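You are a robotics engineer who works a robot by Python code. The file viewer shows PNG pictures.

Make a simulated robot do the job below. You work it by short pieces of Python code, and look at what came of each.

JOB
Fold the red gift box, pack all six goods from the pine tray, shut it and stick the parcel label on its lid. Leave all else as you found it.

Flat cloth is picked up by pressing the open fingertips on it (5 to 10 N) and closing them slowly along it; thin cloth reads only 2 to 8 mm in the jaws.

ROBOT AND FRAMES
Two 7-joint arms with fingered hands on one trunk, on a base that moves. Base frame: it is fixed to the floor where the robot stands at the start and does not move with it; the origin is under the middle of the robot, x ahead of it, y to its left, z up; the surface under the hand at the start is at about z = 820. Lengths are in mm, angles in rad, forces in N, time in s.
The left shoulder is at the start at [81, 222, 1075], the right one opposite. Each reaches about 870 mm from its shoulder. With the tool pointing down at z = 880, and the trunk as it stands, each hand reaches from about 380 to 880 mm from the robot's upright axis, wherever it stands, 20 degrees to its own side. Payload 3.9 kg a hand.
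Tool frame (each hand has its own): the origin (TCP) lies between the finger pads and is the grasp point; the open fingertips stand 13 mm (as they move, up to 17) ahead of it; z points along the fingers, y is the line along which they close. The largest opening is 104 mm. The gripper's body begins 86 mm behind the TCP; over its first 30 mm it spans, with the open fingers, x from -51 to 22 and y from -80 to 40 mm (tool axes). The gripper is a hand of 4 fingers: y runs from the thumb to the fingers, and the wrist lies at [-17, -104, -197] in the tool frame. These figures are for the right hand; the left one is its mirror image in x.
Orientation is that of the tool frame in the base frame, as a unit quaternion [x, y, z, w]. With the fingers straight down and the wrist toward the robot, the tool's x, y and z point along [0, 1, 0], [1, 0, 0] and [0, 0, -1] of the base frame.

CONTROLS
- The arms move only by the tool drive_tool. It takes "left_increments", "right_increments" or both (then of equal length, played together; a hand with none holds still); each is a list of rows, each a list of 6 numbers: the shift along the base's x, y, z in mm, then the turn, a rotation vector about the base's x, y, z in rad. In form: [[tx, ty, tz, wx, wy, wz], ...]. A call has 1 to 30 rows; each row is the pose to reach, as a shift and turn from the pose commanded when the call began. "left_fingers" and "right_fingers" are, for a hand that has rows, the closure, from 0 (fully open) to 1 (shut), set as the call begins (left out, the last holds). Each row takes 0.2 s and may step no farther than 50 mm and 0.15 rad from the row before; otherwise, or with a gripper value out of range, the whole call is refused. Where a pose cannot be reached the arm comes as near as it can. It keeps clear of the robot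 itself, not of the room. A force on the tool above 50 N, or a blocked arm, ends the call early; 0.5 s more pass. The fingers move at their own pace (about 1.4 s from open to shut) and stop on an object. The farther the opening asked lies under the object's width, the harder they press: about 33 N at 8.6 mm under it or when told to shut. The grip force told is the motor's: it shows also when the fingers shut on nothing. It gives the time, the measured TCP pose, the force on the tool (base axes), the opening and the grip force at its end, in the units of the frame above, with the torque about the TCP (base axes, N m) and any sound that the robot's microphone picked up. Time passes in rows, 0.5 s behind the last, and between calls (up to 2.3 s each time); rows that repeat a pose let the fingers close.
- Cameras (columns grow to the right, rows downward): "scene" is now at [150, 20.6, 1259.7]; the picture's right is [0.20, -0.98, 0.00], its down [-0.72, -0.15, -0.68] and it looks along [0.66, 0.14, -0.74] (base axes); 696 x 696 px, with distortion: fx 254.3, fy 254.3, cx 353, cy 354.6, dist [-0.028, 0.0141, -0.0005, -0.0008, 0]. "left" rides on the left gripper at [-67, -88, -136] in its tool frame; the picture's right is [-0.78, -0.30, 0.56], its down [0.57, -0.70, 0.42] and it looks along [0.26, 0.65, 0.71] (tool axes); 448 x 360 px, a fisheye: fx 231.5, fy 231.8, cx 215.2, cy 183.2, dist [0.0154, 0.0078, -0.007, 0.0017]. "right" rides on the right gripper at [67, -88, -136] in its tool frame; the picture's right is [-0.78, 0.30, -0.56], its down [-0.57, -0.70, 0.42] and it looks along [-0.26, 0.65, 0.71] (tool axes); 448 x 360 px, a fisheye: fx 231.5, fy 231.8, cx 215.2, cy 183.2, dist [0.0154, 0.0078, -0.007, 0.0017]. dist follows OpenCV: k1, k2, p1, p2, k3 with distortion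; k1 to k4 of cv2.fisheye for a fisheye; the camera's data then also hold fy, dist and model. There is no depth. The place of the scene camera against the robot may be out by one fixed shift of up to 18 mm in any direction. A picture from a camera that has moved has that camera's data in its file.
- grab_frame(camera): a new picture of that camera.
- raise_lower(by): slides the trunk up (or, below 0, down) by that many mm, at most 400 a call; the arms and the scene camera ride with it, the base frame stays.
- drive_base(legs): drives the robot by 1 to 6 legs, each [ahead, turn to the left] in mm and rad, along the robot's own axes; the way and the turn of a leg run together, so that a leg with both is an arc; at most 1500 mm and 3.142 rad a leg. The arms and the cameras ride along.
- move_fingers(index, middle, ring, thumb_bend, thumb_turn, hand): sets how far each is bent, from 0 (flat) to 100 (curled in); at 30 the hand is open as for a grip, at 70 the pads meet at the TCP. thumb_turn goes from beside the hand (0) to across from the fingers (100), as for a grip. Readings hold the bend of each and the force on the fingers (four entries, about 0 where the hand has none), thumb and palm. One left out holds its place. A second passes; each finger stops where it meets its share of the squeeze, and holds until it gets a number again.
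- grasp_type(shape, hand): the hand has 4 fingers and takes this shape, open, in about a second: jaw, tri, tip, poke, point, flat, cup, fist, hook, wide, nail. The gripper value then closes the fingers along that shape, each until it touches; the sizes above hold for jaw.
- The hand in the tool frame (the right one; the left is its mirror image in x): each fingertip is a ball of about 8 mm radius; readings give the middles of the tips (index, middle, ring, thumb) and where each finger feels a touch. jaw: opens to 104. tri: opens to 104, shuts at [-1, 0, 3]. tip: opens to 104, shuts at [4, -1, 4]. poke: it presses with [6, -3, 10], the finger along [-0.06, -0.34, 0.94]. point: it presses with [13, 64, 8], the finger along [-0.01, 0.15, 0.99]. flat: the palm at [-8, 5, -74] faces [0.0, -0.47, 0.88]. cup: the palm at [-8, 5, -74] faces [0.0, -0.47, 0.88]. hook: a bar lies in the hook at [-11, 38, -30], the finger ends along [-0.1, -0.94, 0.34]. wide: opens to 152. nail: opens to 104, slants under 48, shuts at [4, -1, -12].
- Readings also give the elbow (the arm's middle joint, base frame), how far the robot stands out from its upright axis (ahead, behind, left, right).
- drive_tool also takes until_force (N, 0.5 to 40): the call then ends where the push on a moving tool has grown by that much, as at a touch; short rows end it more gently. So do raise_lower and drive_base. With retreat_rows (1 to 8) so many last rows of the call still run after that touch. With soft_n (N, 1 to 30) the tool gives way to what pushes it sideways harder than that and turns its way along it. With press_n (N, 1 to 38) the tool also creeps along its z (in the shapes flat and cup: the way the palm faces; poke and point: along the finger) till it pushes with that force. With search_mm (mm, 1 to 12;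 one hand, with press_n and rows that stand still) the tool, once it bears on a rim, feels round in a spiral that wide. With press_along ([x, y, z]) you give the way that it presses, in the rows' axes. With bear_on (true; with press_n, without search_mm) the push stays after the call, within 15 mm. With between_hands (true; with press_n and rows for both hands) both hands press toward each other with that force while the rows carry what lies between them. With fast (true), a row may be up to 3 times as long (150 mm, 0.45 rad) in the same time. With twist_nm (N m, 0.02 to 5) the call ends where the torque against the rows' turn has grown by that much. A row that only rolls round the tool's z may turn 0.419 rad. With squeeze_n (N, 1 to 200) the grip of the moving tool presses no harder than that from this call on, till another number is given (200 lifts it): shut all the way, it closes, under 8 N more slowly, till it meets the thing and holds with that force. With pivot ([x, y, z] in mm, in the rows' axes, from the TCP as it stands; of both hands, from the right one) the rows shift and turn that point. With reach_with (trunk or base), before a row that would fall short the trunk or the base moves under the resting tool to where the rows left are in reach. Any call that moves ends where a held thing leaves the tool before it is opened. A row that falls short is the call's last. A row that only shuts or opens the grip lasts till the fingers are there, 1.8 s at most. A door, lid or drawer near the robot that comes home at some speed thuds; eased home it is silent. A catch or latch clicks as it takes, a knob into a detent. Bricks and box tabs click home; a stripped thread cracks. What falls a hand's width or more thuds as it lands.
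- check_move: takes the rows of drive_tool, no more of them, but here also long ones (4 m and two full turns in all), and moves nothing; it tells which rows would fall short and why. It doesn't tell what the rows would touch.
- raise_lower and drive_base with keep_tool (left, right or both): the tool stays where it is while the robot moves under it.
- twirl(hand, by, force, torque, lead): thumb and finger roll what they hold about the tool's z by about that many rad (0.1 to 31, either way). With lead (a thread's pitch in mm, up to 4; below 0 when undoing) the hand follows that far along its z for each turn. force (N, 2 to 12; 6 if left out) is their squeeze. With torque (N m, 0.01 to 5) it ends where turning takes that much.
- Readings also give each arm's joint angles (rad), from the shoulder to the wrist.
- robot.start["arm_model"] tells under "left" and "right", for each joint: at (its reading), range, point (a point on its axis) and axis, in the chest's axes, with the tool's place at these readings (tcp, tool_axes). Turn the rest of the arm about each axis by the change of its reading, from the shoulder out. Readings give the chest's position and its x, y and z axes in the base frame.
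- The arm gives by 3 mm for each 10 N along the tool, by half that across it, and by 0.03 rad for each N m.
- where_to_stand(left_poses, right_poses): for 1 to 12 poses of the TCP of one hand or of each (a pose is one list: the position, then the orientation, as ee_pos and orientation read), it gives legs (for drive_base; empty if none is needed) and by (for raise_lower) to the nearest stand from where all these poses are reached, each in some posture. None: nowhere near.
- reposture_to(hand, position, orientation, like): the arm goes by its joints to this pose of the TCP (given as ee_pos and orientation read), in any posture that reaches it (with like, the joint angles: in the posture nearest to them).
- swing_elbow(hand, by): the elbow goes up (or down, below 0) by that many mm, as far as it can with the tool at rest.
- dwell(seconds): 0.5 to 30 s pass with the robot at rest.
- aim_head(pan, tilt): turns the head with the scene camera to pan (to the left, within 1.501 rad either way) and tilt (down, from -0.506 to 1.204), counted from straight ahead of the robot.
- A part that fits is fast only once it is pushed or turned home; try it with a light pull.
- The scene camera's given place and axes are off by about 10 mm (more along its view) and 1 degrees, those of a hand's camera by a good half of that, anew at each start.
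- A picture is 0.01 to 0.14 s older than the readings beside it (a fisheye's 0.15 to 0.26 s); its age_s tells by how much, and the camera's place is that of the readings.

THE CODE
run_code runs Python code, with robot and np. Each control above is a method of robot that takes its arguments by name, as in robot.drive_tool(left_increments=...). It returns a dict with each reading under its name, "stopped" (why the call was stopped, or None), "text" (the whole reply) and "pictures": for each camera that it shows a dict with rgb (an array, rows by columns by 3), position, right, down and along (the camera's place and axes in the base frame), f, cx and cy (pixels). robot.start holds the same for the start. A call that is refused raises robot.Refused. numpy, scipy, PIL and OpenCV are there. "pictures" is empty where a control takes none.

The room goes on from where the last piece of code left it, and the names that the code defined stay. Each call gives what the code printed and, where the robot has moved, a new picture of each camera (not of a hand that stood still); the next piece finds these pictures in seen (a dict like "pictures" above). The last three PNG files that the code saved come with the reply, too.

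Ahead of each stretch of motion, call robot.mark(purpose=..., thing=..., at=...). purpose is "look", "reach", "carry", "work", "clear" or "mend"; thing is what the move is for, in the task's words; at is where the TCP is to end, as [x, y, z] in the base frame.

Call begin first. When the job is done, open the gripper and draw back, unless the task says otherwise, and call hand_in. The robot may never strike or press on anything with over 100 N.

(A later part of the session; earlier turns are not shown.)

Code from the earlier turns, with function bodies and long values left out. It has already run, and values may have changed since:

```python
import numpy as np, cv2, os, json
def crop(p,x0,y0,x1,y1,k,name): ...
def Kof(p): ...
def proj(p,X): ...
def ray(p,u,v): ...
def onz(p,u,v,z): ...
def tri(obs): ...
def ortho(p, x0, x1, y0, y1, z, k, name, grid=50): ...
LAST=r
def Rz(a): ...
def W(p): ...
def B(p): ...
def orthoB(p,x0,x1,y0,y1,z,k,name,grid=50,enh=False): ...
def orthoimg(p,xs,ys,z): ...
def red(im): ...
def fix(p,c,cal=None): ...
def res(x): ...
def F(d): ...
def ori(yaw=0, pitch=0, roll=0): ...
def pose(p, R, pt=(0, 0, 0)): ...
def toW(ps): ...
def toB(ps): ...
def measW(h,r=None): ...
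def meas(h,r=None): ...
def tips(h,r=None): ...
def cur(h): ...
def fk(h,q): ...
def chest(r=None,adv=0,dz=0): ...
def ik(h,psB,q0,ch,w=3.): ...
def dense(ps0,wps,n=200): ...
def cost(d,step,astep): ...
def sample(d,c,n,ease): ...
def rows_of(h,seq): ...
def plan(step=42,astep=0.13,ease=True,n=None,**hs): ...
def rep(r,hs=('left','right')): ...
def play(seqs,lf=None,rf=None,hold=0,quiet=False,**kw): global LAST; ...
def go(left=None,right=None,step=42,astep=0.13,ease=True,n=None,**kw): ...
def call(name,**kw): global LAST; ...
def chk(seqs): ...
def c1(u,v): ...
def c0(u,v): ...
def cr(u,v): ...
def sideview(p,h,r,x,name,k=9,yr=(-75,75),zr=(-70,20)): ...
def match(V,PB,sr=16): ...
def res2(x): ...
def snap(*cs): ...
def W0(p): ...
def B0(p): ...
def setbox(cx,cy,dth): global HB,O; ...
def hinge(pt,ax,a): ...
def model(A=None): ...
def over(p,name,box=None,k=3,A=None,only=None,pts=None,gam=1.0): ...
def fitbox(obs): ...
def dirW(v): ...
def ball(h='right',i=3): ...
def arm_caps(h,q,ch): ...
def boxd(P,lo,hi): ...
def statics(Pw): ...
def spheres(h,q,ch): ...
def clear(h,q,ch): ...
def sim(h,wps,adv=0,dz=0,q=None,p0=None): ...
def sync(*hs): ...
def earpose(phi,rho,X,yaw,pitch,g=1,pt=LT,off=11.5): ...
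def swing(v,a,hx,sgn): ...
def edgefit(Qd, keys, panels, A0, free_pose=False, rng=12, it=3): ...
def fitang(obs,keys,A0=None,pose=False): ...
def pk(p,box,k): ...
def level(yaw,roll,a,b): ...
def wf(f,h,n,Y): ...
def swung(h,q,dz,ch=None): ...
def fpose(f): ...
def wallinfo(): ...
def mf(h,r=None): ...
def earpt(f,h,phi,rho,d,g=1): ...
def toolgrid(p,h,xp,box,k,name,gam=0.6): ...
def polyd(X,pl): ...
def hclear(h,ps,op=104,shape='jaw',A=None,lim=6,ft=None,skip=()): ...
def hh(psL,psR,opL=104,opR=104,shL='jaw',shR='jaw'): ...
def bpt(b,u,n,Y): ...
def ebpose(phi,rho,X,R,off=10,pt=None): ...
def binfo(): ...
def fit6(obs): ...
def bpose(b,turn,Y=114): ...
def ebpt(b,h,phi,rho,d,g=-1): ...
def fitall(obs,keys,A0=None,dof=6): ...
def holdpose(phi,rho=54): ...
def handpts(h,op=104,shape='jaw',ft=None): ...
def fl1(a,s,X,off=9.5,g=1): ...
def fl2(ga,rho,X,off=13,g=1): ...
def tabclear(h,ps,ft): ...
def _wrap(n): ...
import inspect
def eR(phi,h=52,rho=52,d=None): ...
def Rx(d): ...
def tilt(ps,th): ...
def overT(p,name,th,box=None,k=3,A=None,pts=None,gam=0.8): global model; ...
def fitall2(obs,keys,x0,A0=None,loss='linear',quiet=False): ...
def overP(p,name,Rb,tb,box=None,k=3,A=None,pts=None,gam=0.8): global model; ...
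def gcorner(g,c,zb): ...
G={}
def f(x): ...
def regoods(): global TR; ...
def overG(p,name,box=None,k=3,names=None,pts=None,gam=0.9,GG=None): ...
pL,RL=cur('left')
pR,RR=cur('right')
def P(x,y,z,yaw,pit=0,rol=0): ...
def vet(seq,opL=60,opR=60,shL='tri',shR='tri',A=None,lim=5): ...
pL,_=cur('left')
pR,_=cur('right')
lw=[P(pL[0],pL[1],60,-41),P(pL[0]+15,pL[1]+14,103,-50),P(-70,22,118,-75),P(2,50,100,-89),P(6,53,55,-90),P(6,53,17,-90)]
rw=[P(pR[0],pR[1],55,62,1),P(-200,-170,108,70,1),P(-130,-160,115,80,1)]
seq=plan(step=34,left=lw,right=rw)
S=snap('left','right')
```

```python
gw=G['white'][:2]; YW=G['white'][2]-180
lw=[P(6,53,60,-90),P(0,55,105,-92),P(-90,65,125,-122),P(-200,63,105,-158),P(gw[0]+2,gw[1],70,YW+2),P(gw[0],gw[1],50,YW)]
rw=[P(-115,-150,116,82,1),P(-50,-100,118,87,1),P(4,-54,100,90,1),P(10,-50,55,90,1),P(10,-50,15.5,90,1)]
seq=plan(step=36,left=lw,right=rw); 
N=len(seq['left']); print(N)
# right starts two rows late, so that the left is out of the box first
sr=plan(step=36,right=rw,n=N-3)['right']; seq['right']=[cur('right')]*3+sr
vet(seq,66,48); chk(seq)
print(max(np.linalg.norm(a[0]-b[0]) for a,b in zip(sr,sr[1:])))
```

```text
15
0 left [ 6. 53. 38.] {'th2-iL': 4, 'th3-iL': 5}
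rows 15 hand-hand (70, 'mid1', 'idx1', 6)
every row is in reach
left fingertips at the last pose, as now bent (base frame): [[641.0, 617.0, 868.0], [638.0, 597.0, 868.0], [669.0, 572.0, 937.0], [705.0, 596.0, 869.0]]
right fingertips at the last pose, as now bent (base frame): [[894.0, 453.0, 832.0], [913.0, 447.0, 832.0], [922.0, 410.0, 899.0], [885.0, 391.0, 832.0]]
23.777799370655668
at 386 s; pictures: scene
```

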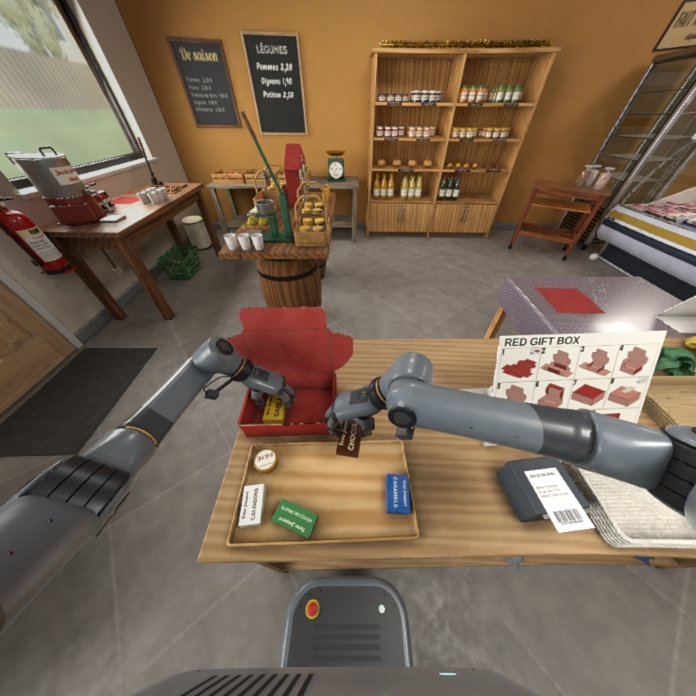

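```python
robot.mark(purpose='carry',thing='CHOCOLAT bar (into the red gift box); left hand on to the CALISSONS',at=[float(v) for v in W([10,-50,16])])
seq={'left':[(cur('left')[0]+[0,0,3],cur('left')[1])]*2+seq['left'],'right':[cur('right')]*2+seq['right']}
r=play(seq,lf=0.385); print(tips('left'),tips('right'))
S=snap()
G['choc'][:3]=[10,-53.5,0]; G['choc'][5]=16; G['yellow'][5]=25
overG(S['left'],'l.png',k=3,names=['white','tin','green'],pts=[np.r_[gw+Rz(np.radians(YW))[:2,:2]@v,G['white'][5]] for v in ([54,-11],[54,11],[-54,0])])
overG(S['right'],'r.png',k=3,names=['yellow','choc'])
overG(S['scene'],'s.png',box=(220,370,430,555),k=6)
```

```text
right_touch [[9.4, 21.0, 4.8], [-11.2, 22.5, 3.7], None, [-0.1, -28.0, 3.7]]
   left joints allow a turn about the tool's z of [2.793, -2.967]
   right joints allow a turn about the tool's z of [2.094, 0.0]
t=389.8 left: tcp [-254.7   58.    53.8] dev [-1.4 -2.3  3.8] F [ 0.5  0.3 -0.2] w 64.1 ff [0.0, 0.0, 0.1, 0.0, 0.0, 0.1] elb [-377.   296.2  332.8]
t=389.8 right: tcp [ 11.5 -51.2  17.4] dev [ 1.5 -1.2  1.9] F [ 0.1 -0.2  2.7] w 42.3 ff [7.6, 8.0, 0.0, 0.1, 16.7, 0.0] elb [-253.8 -326.6  346.9]
[[-294.9   63.9   50.1]
 [-292.1   42.3   49.8]
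 [-245.    28.5  107.8]
 [-214.1   62.6   50.7]] [[  3.1 -24.4  14.4]
 [ 23.3 -23.4  13. ]
 [ 41.3 -57.1  81.1]
 [ 12.4 -84.9  13.6]]
at 390 s; pictures: scene, right, left, l.png, r.png, s.png
```

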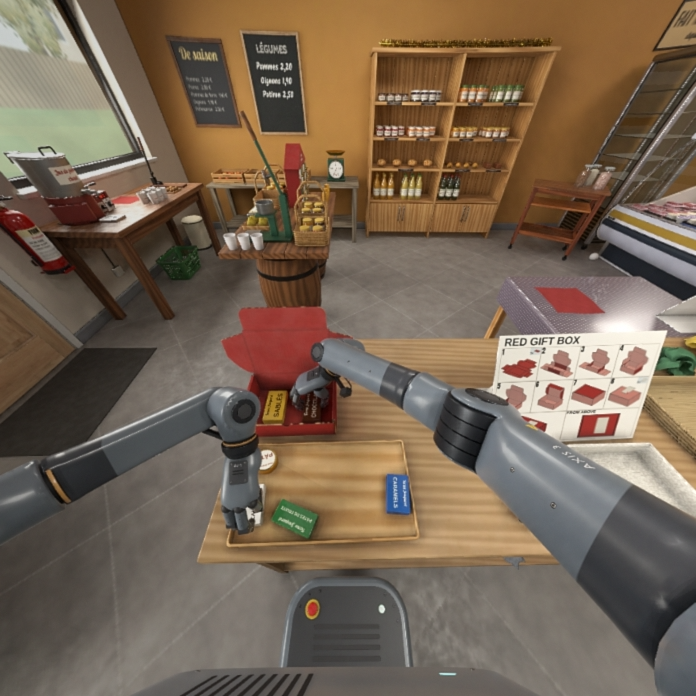

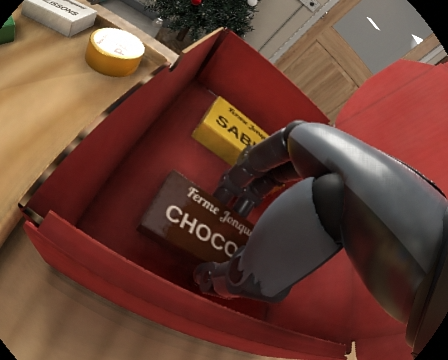

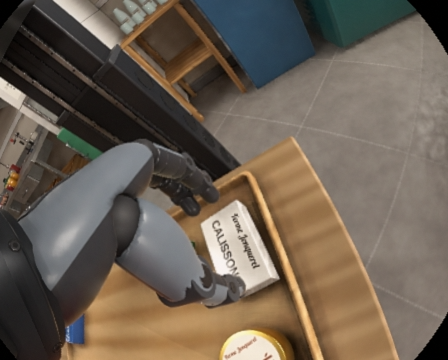

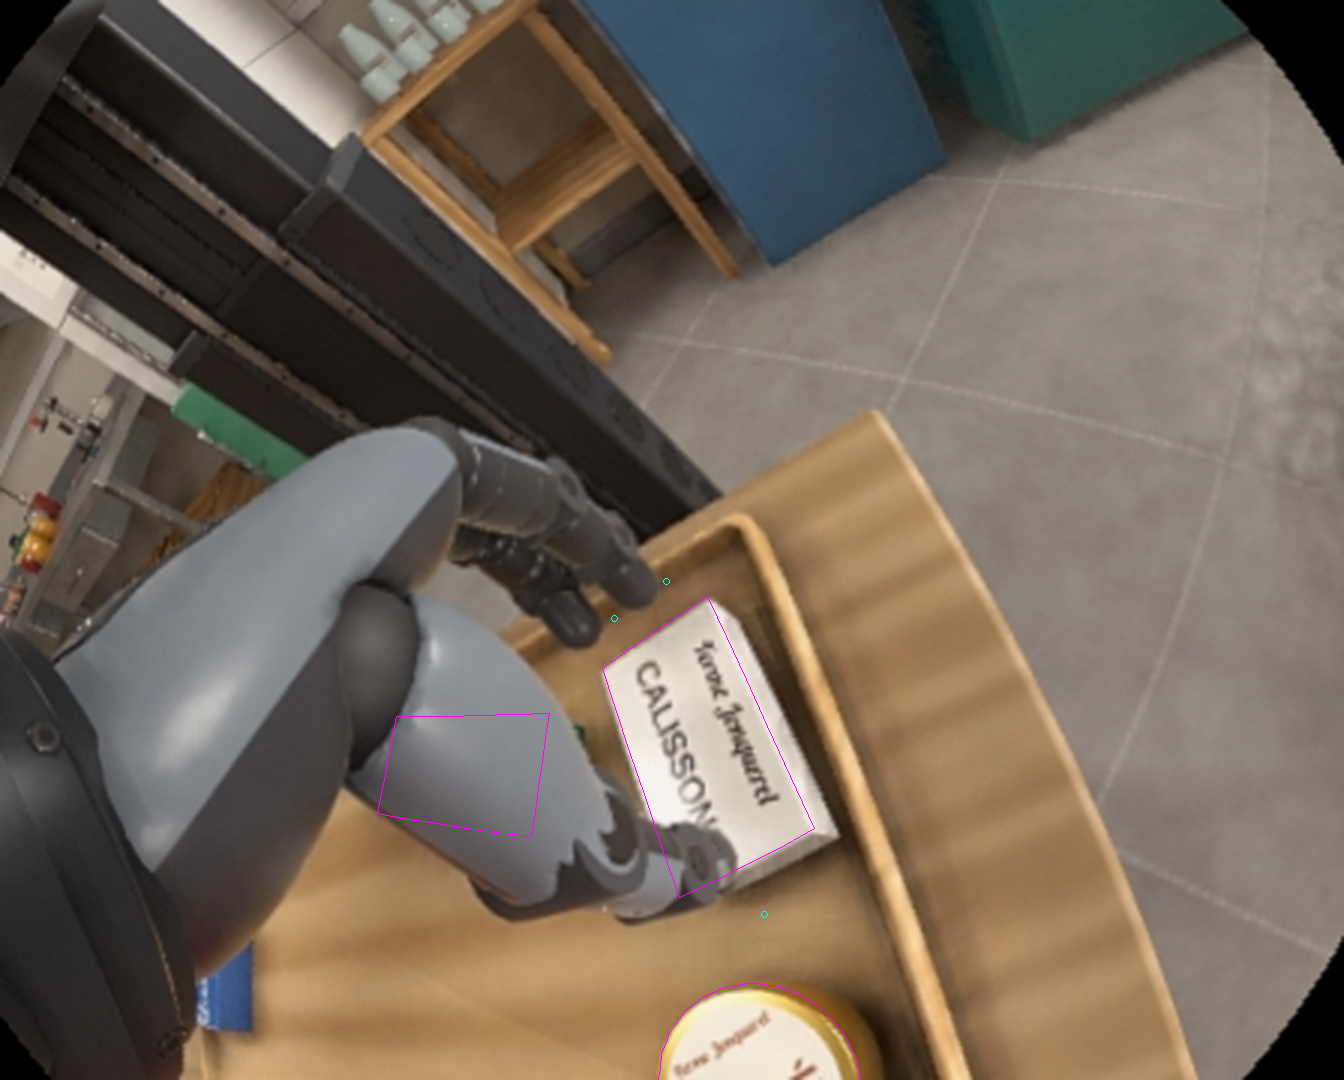

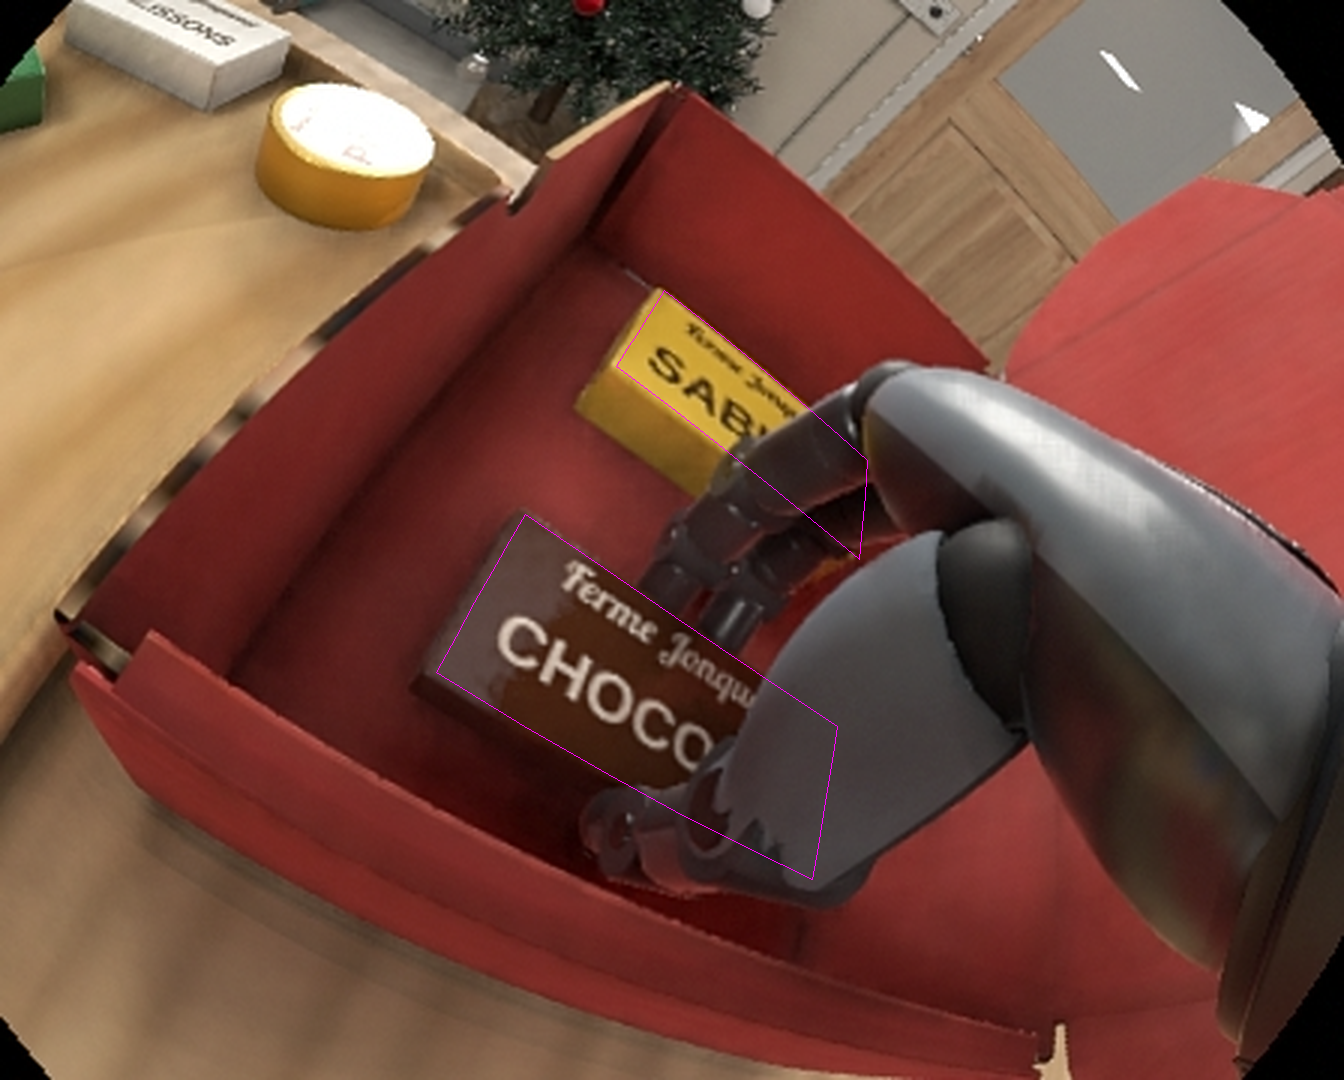

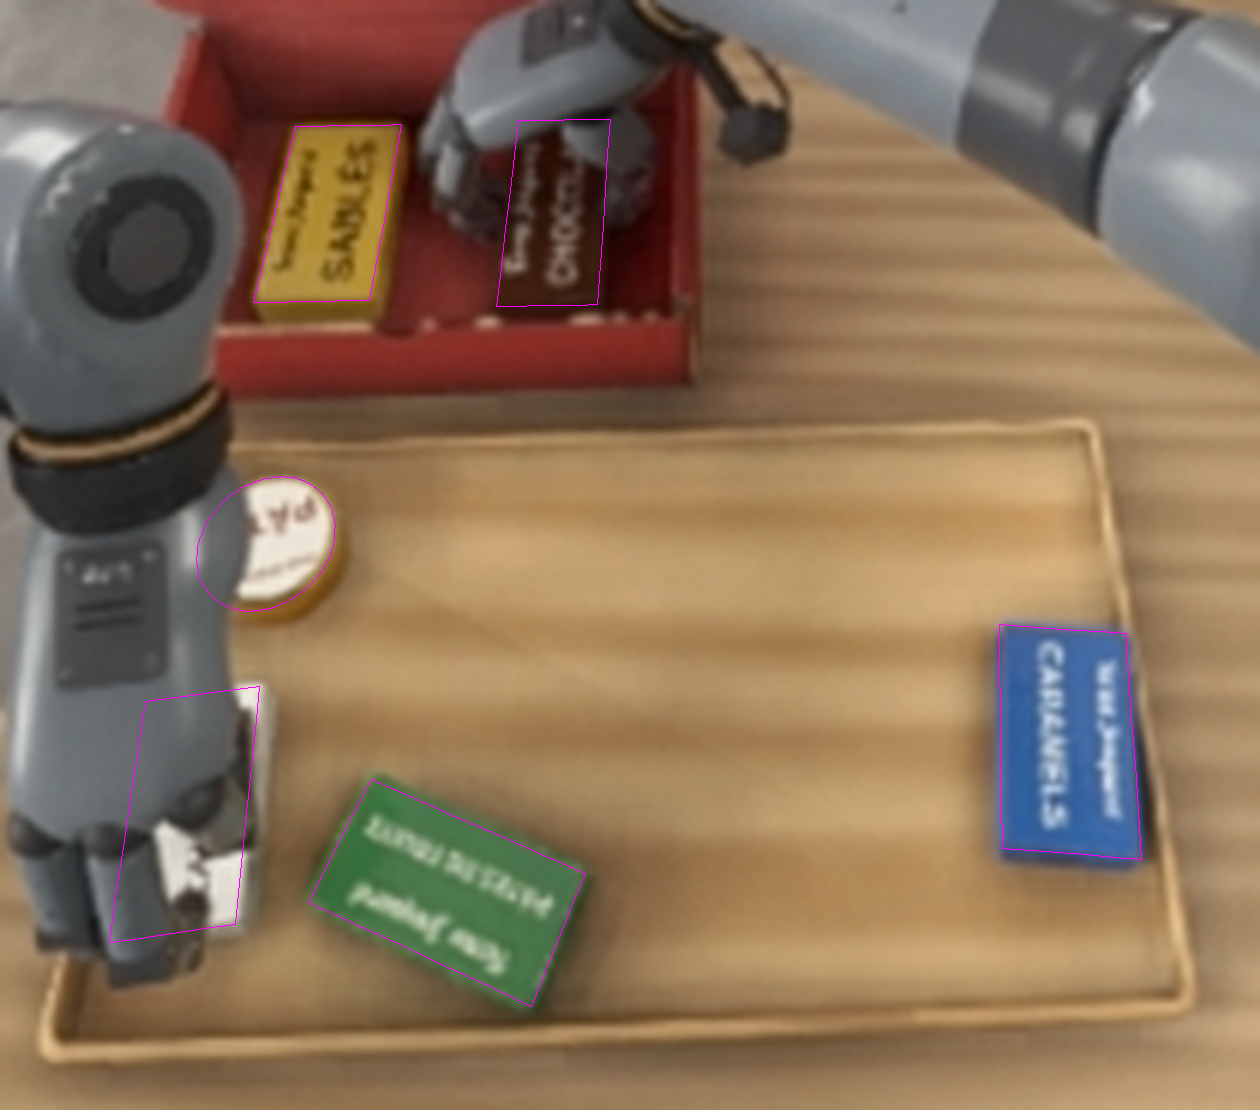

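```python
G['choc'][:2]=[9,-54.5]; G['yellow'][:2]=[5.5,53.5]
gg=G['green'][:2]; YG=G['green'][2]
robot.mark(purpose='reach',thing='CALISSONS box in the pine tray; right hand on to the PÂTES DE FRUITS',at=[float(v) for v in W([*gw,18])])
a=plan(left=[P(gw[0]+1.5,gw[1]+2,16,YW)],n=4)['left']; b=plan(right=[P(10,-50,60,90,1),P(0,-54,104,89,1)],n=4)['right']
seq={'left':[cur('left')]*2+a,'right':[cur('right')]*2+b}
r=play(seq,lf=0.105,rf=0.44); print(tips('left'))
if not r['stopped'] and abs(mf('left')[2])<4:
    b=plan(right=[P(-80,-85,112,82),P(-200,-115,100,70)],step=42)['right']
    seq={'left':[cur('left')]*len(b),'right':b}; vet(seq,80,100)
    r=play(seq,lf=1.0,squeeze_n=24); print(tips('left'),LAST['left_gripper_force'])
```

```text
left joints allow a turn about the tool's z of [2.967, -2.967]
   right joints allow a turn about the tool's z of [2.094, -0.524]
t=392.8 left: tcp [-254.1   60.6   18.2] dev [-2.3 -1.7  2.2] F [ 0.3 -1.3  0. ] w 92.1 ff [0.0, 0.0, 0.0, 0.0, 0.0, 0.0] elb [-381.4  284.9  320. ]
t=392.8 right: tcp [ -1.  -54.5 103.2] dev [-1.  -0.5 -0.8] F [-1.   0.1 -0.3] w 57.2 ff [0.1, 0.1, 0.1, 0.0, 0.1, 0.0] elb [-239.7 -396.1  367.9]
[[-308.9   66.5   14.3]
 [-306.5   43.6   14.4]
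 [-244.2   31.2   72.2]
 [-199.6   67.2   15.6]]
rows 7 hand-hand (66, 'wrist', 'idx1', 3)
   left_touch [[-11.3, 40.9, 3.5], [10.9, 41.2, 4.0], None, [-0.1, -39.3, 3.1]]
   left joints allow a turn about the tool's z of [2.967, -2.967]
   right joints allow a turn about the tool's z of [2.094, -3.665]
t=394.7 left: tcp [-254.2   60.4   18.5] dev [-2.5 -1.9  2.5] F [-0.4  0.4  0. ] w 75.2 ff [12.0, 11.4, 0.0, 0.0, 23.1, 0.0] elb [-381.4  284.9  320. ]
t=394.7 right: tcp [-199.4 -115.1  101.4] dev [ 0.6 -0.1  1.4] F [-0.  -0.2 -0.5] w 57.3 ff [0.0, 0.0, 0.1, 0.0, 0.1, 0.1] elb [-345.7 -543.8  324.4]
[[-300.2   66.8   14.6]
 [-298.8   44.2   15. ]
 [-243.5   31.9   80. ]
 [-209.9   65.    16.1]] 23.5
at 395 s; pictures: scene, right, left
```

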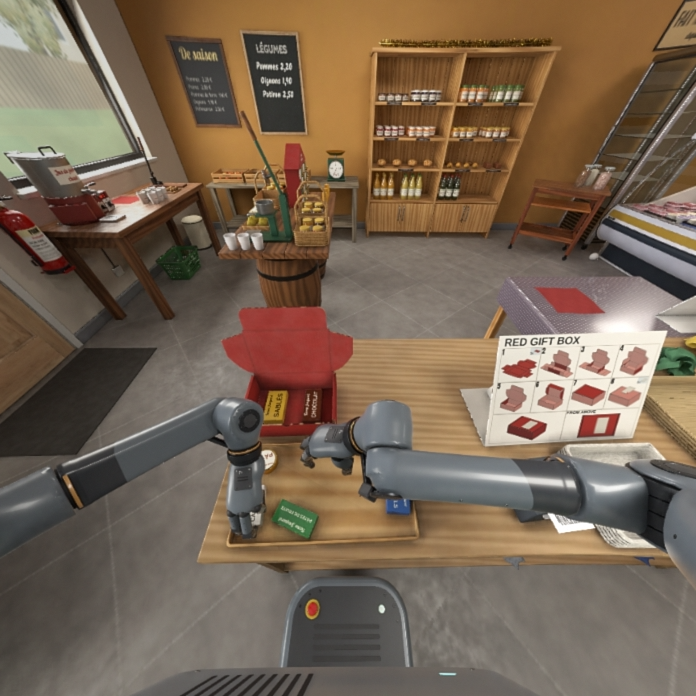

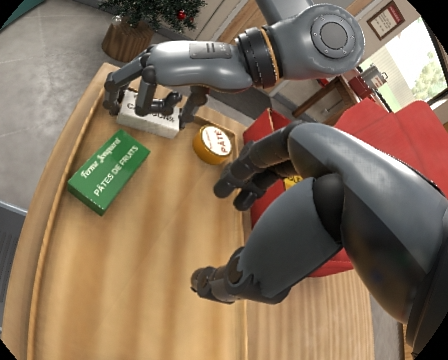

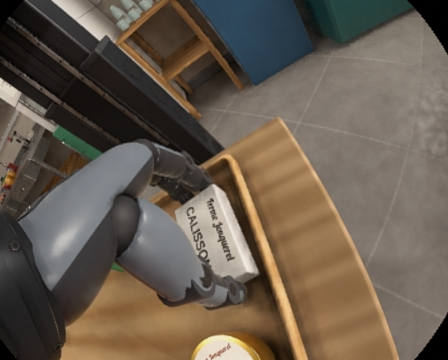

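```python
pL,_=cur('left')
lw=[P(pL[0],pL[1],55,YW),P(-225,95,100,-155),P(-150,170,115,-115)]
a=plan(left=lw,step=40)['left']; N=len(a)
b=plan(right=[P(-262,-62,85,YG),P(gg[0],gg[1],60,YG),P(gg[0],gg[1],42,YG)],n=N-3)['right']
seq={'left':a,'right':[cur('right')]*3+b}; vet(seq,76,104)
robot.mark(purpose='reach',thing='PÂTES DE FRUITS box in the pine tray; left hand lifts the CALISSONS',at=[float(v) for v in W([*gg,18])])
r=play(seq,rf=0.0); print(tips('right'))
S=snap('right')
overG(S['right'],'r.png',k=3,names=['green','tin'],pts=[np.r_[t[:2],G['green'][5]] for t in tips('right')[[0,1,3]]])
```

```text
rows 11 hand-hand (73, 'palm', 'idx1', 0)
   left_touch [[-10.8, 41.3, 4.1], [10.9, 41.2, 3.7], None, [-1.2, -38.6, 3.0]]
   left joints allow a turn about the tool's z of [4.538, -1.571]
   right joints allow a turn about the tool's z of [1.571, -4.014]
t=397.3 left: tcp [-152.1  167.9  117. ] dev [-2.1 -2.1  2. ] F [-0.6  0.6 -1.7] w 71.0 ff [12.2, 10.9, 0.0, 0.1, 23.3, 0.0] elb [-419.1  335.4  372.3]
t=397.3 right: tcp [-282.3  -37.5   41.6] dev [-0.9  0.6 -0.4] F [-0.3  0.4  0.5] w 94.0 ff [0.1, 0.0, 0.0, 0.0, 0.0, 0.0] elb [-384.5 -481.2  252.1]
[[-271.8   22.1   39. ]
 [-250.1   13.7   37.9]
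 [-256.5  -54.9   95.6]
 [-305.   -92.9   41.3]]
at 398 s; pictures: scene, right, left, r.png
```

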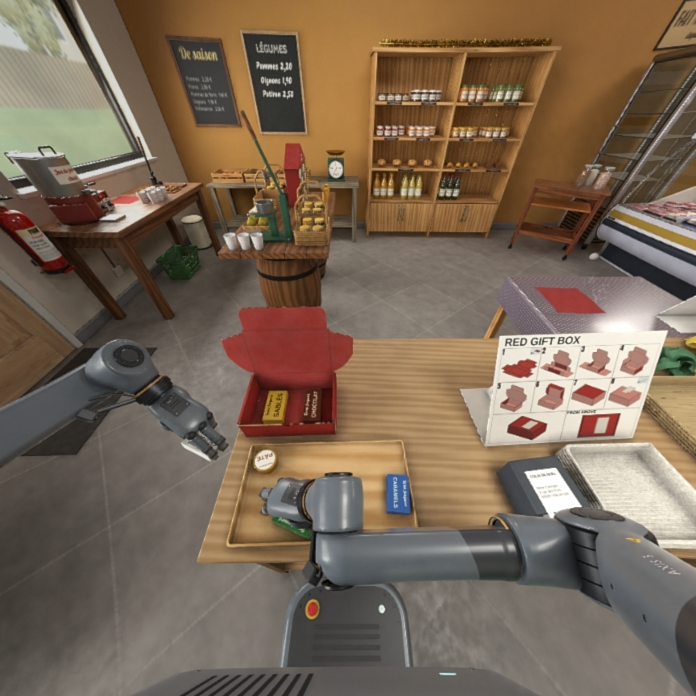

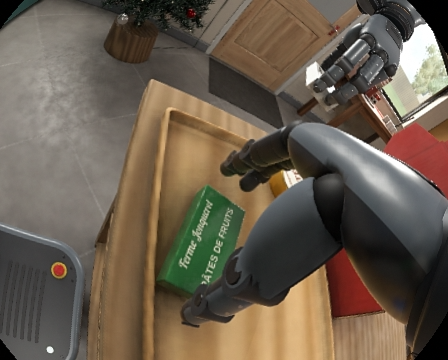

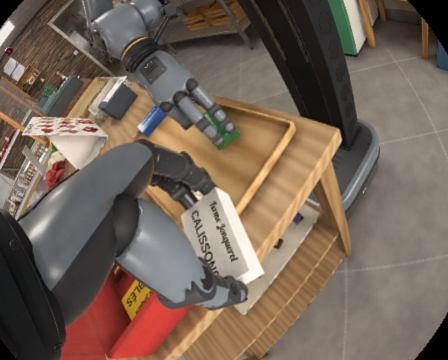

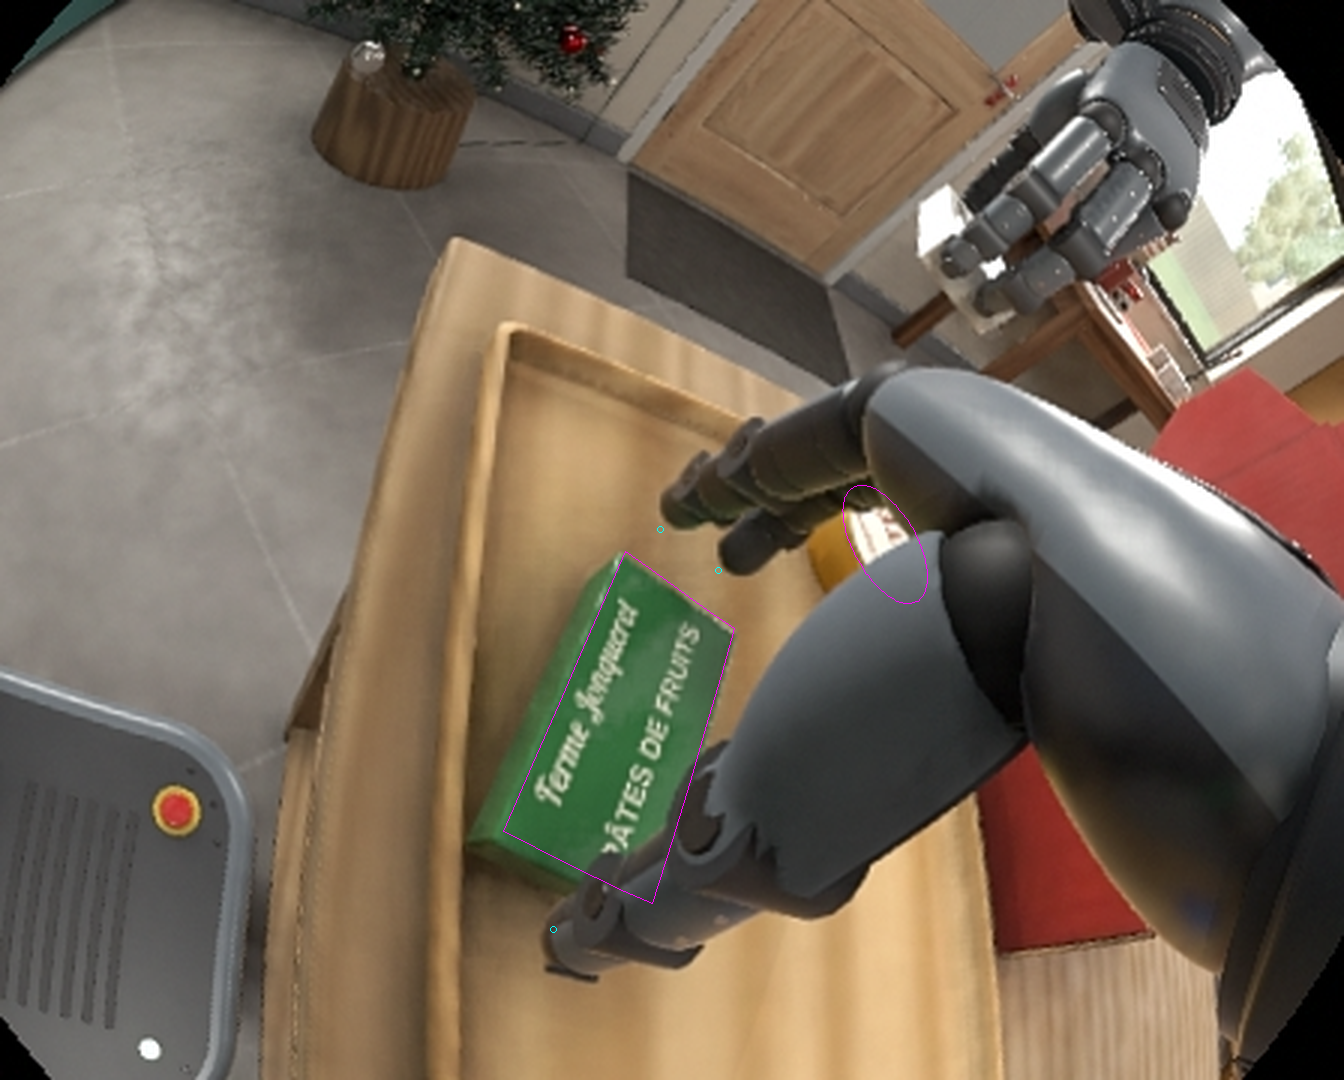

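```python
pl=fix(seen['left'],'left'); pl2=snap('left')['left']
Rp=ori(YW); pp=np.array([-254.2,60.4,18.5]); pn,Rn=meas('left')
cs=[gcorner(G['white'],(a,b,t),5.4) for t in (1,0) for a,b in ((1,1),(1,-1),(-1,-1),(-1,1))]
pts=[pn+Rn@Rp.T@(c-pp) for c in cs]
over(pl,'l.png',box=(160,150,300,320),k=7,only=[],pts=pts+list(tips('left')[[0,1,3]]),gam=1.3)
over(pl2,'l2.png',box=(160,150,300,320),k=7,only=[],pts=pts+list(tips('left')[[0,1,3]]),gam=1.3)
print(pl.get('age_s'),pl2.get('age_s'),LAST['left_fingertips'],LAST['left_torque'])
```

```text
0.208 0.209 [[-11.3, 45.0, 3.9], [11.3, 46.0, 3.5], [30.6, -3.9, -64.8], [-1.0, -45.1, 3.3]] [-0.01, 0.0, -0.01]
at 400 s; pictures: l.png, l2.png
```

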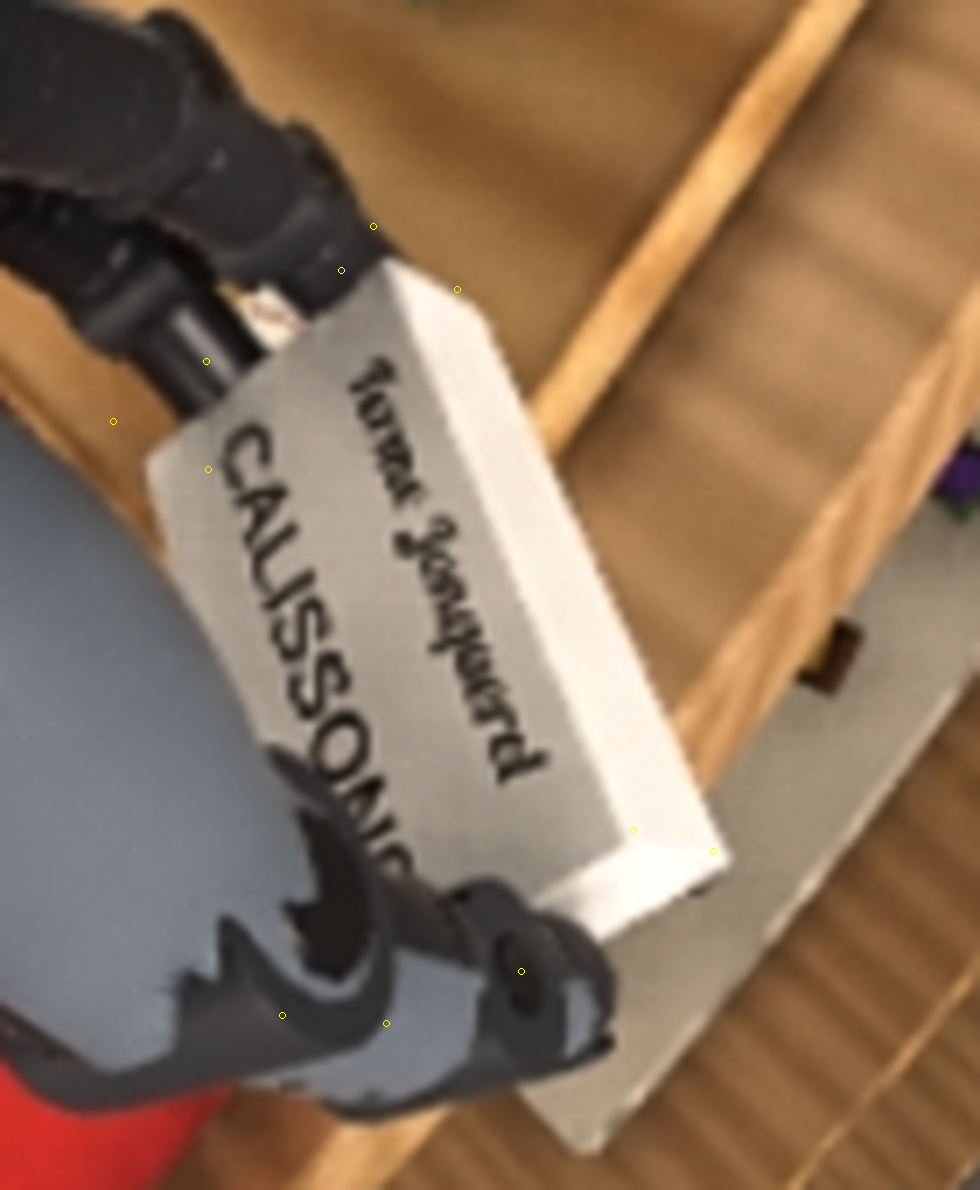

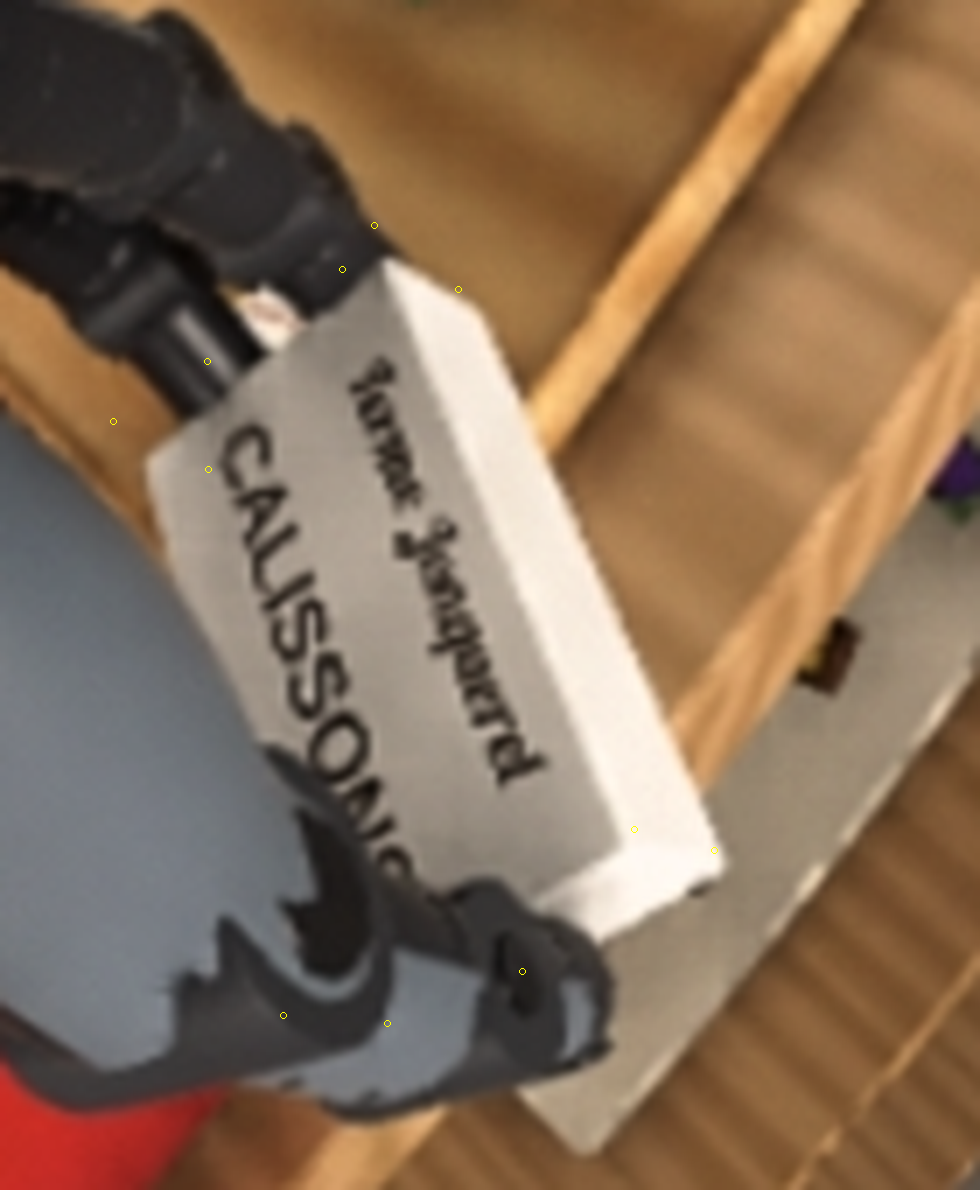

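```python
r=go(right=[P(gg[0]+0.5,gg[1]-0.5,18,YG,1)],n=3); print(tips('right'))
if not r['stopped'] and abs(mf('right')[2])<4:
    r=play({'right':[cur('right')]},rf=1.0,squeeze_n=24,hold=5); print(tips('right'),LAST['right_gripper_force'],LAST['right_fingertips'])
    PK=meas('right')
pR,_=cur('right')
rw=[P(pR[0],pR[1],55,YG,1),P(-235,-32,105,55,1),P(-120,-15,120,25,1),P(-8,-2,108,1,1),P(0,-2,80,0,1),P(0,-2,50,0,1)]
seq=plan(step=38,right=rw); vet(seq,76,90); chk(seq); sim('right',rw)
```

```text
left_touch [[-10.6, 40.1, 3.7], [10.9, 40.8, 3.5], None, [0.2, -39.1, 3.3]]
   right joints allow a turn about the tool's z of [1.571, -4.014]
t=402.8 right: tcp [-281.7  -38.9   18. ] dev [-0.7 -0.3  0. ] F [-0.4  0.2  0.1] w 94.0 ff [0.0, 0.0, 0.0, 0.0, 0.0, 0.1] elb [-390.2 -481.9  250. ]
[[-271.3   20.8   16.6]
 [-249.5   12.5   15.5]
 [-256.3  -57.3   71.8]
 [-304.3  -94.3   16.4]]
   left_mean force [0.11, -0.04, -0.55]
   left_touch [[-10.9, 41.0, 4.4], [11.0, 41.3, 3.1], None, [-0.3, -38.2, 2.0]]
   right_mean force [-0.17, -0.04, 0.07]
   right_touch [[11.8, 46.4, -0.3], [-11.3, 46.4, 4.0], None, [-1.4, -43.7, -2.1]]
   right joints allow a turn about the tool's z of [1.571, -4.014]
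t=404.6 right: tcp [-281.7  -39.1   18. ] dev [-0.8 -0.5  0. ] F [ 0.3  0.3 -0.8] w 84.1 ff [14.2, 11.2, 0.0, 0.0, 25.6, 0.0] elb [-390.2 -481.9  250. ]
[[-273.7   12.5   14.9]
 [-252.6    4.2   15. ]
 [-256.8  -58.5   80.2]
 [-298.2  -84.7   13.4]] 24.1 [[11.8, 50.8, 4.1], [-10.9, 51.0, 3.9], [-30.1, -7.5, -62.5], [-1.7, -48.5, 3.6]]
rows 13 hand-hand (40, 'palm', 'cam', 12)
every row is in reach
right fingertips at the last pose, as now bent (base frame): [[951.0, 470.0, 867.0], [944.0, 448.0, 867.0], [882.0, 446.0, 932.0], [851.0, 486.0, 866.0]]
right [-280.9  -38.6   55. ] err 0.0/0.0 q [0.45, 0.55, -1.44, 2.11, 0.22, -0.97, 0.46] elb0 [-411.9 -321.2  254.4] {}
right [-235.  -32.  105.] err 0.0/0.0 q [0.47, 0.47, -1.32, 2.13, 0.19, -1.17, 0.62] elb0 [-402.2 -299.   250.7] {}
right [-120.  -15.  120.] err 0.0/0.0 q [0.55, 0.21, -1.17, 1.8, 0.06, -1.35, 0.94] elb0 [-383.1 -222.6  246.8] {}
right [ -8.  -2. 108.] err 0.0/0.0 q [0.75, -0.04, -1.06, 1.25, 0.02, -1.35, 1.22] elb0 [-351.9 -140.   281. ] {}
right [ 0. -2. 80.] err 0.0/0.0 q [0.76, -0.06, -1.08, 1.14, 0.01, -1.27, 1.26] elb0 [-353.9 -132.6  281.8] {}
right [ 0. -2. 50.] err 0.0/0.0 q [0.75, -0.08, -1.11, 1.05, -0.01, -1.19, 1.3] elb0 [-358.6 -127.5  279.6] {}
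at 405 s; pictures: scene, right
```

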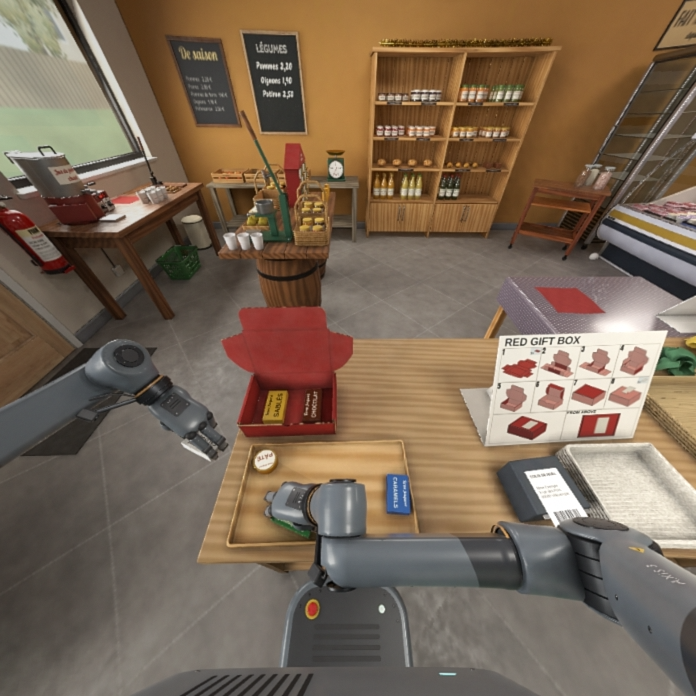

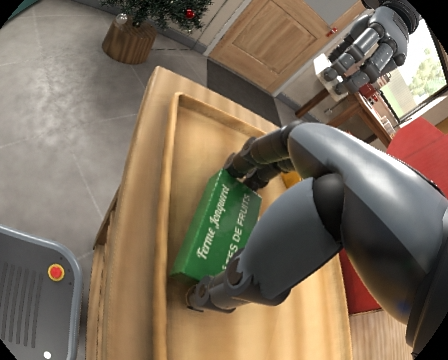

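```python
robot.mark(purpose='carry',thing='PÂTES DE FRUITS box (into the middle of the red gift box)',at=[float(v) for v in W([0,-2,17])])
r=play(seq); print(tips('right'))
S=snap()
def held(n,h,PKp):
    pn,Rn=meas(h); g=G[n].copy(); c=pn+Rn@PKp[1].T@(np.array([g[0],g[1],g[5]])-PKp[0]); Rr=Rn@PKp[1].T
    g[:2]=c[:2]; g[5]=c[2]; g[2]+=np.degrees(np.arctan2(Rr[1,0],Rr[0,0])); return g
GG=dict(G); GG['green']=held('green','right',PK); print(GG['green'])
overG(S['right'],'r.png',k=3,names=['green','yellow','choc'],GG=GG)
overG(S['left'],'l.png',box=(60,100,300,360),k=4,names=['green','yellow','choc'],GG=GG)
```

```text
left_touch [[-11.1, 40.7, 3.7], [10.1, 40.5, 4.0], None, [-0.3, -38.8, 3.8]]
   right_touch [[12.5, 46.3, 0.0], [-10.8, 45.8, 4.0], None, [-0.5, -43.3, -2.3]]
   right joints allow a turn about the tool's z of [0.349, -1.745]
t=407.6 right: tcp [ 0.2 -1.6 49.2] dev [ 0.2  0.4 -0.8] F [-0.4  0.5 -1.9] w 84.0 ff [14.0, 10.7, 0.0, 0.1, 24.9, 0.1] elb [-295.5 -306.5  291.5]
[[ 51.   10.3  46.1]
 [ 51.3 -12.4  46.2]
 [ -4.5 -31.8 113.1]
 [-48.6  -1.4  45.2]]
[ 1.2 -1.5 -0.1 87.9 42.2 55.6  4.6]
at 408 s; pictures: scene, right, r.png, l.png
```

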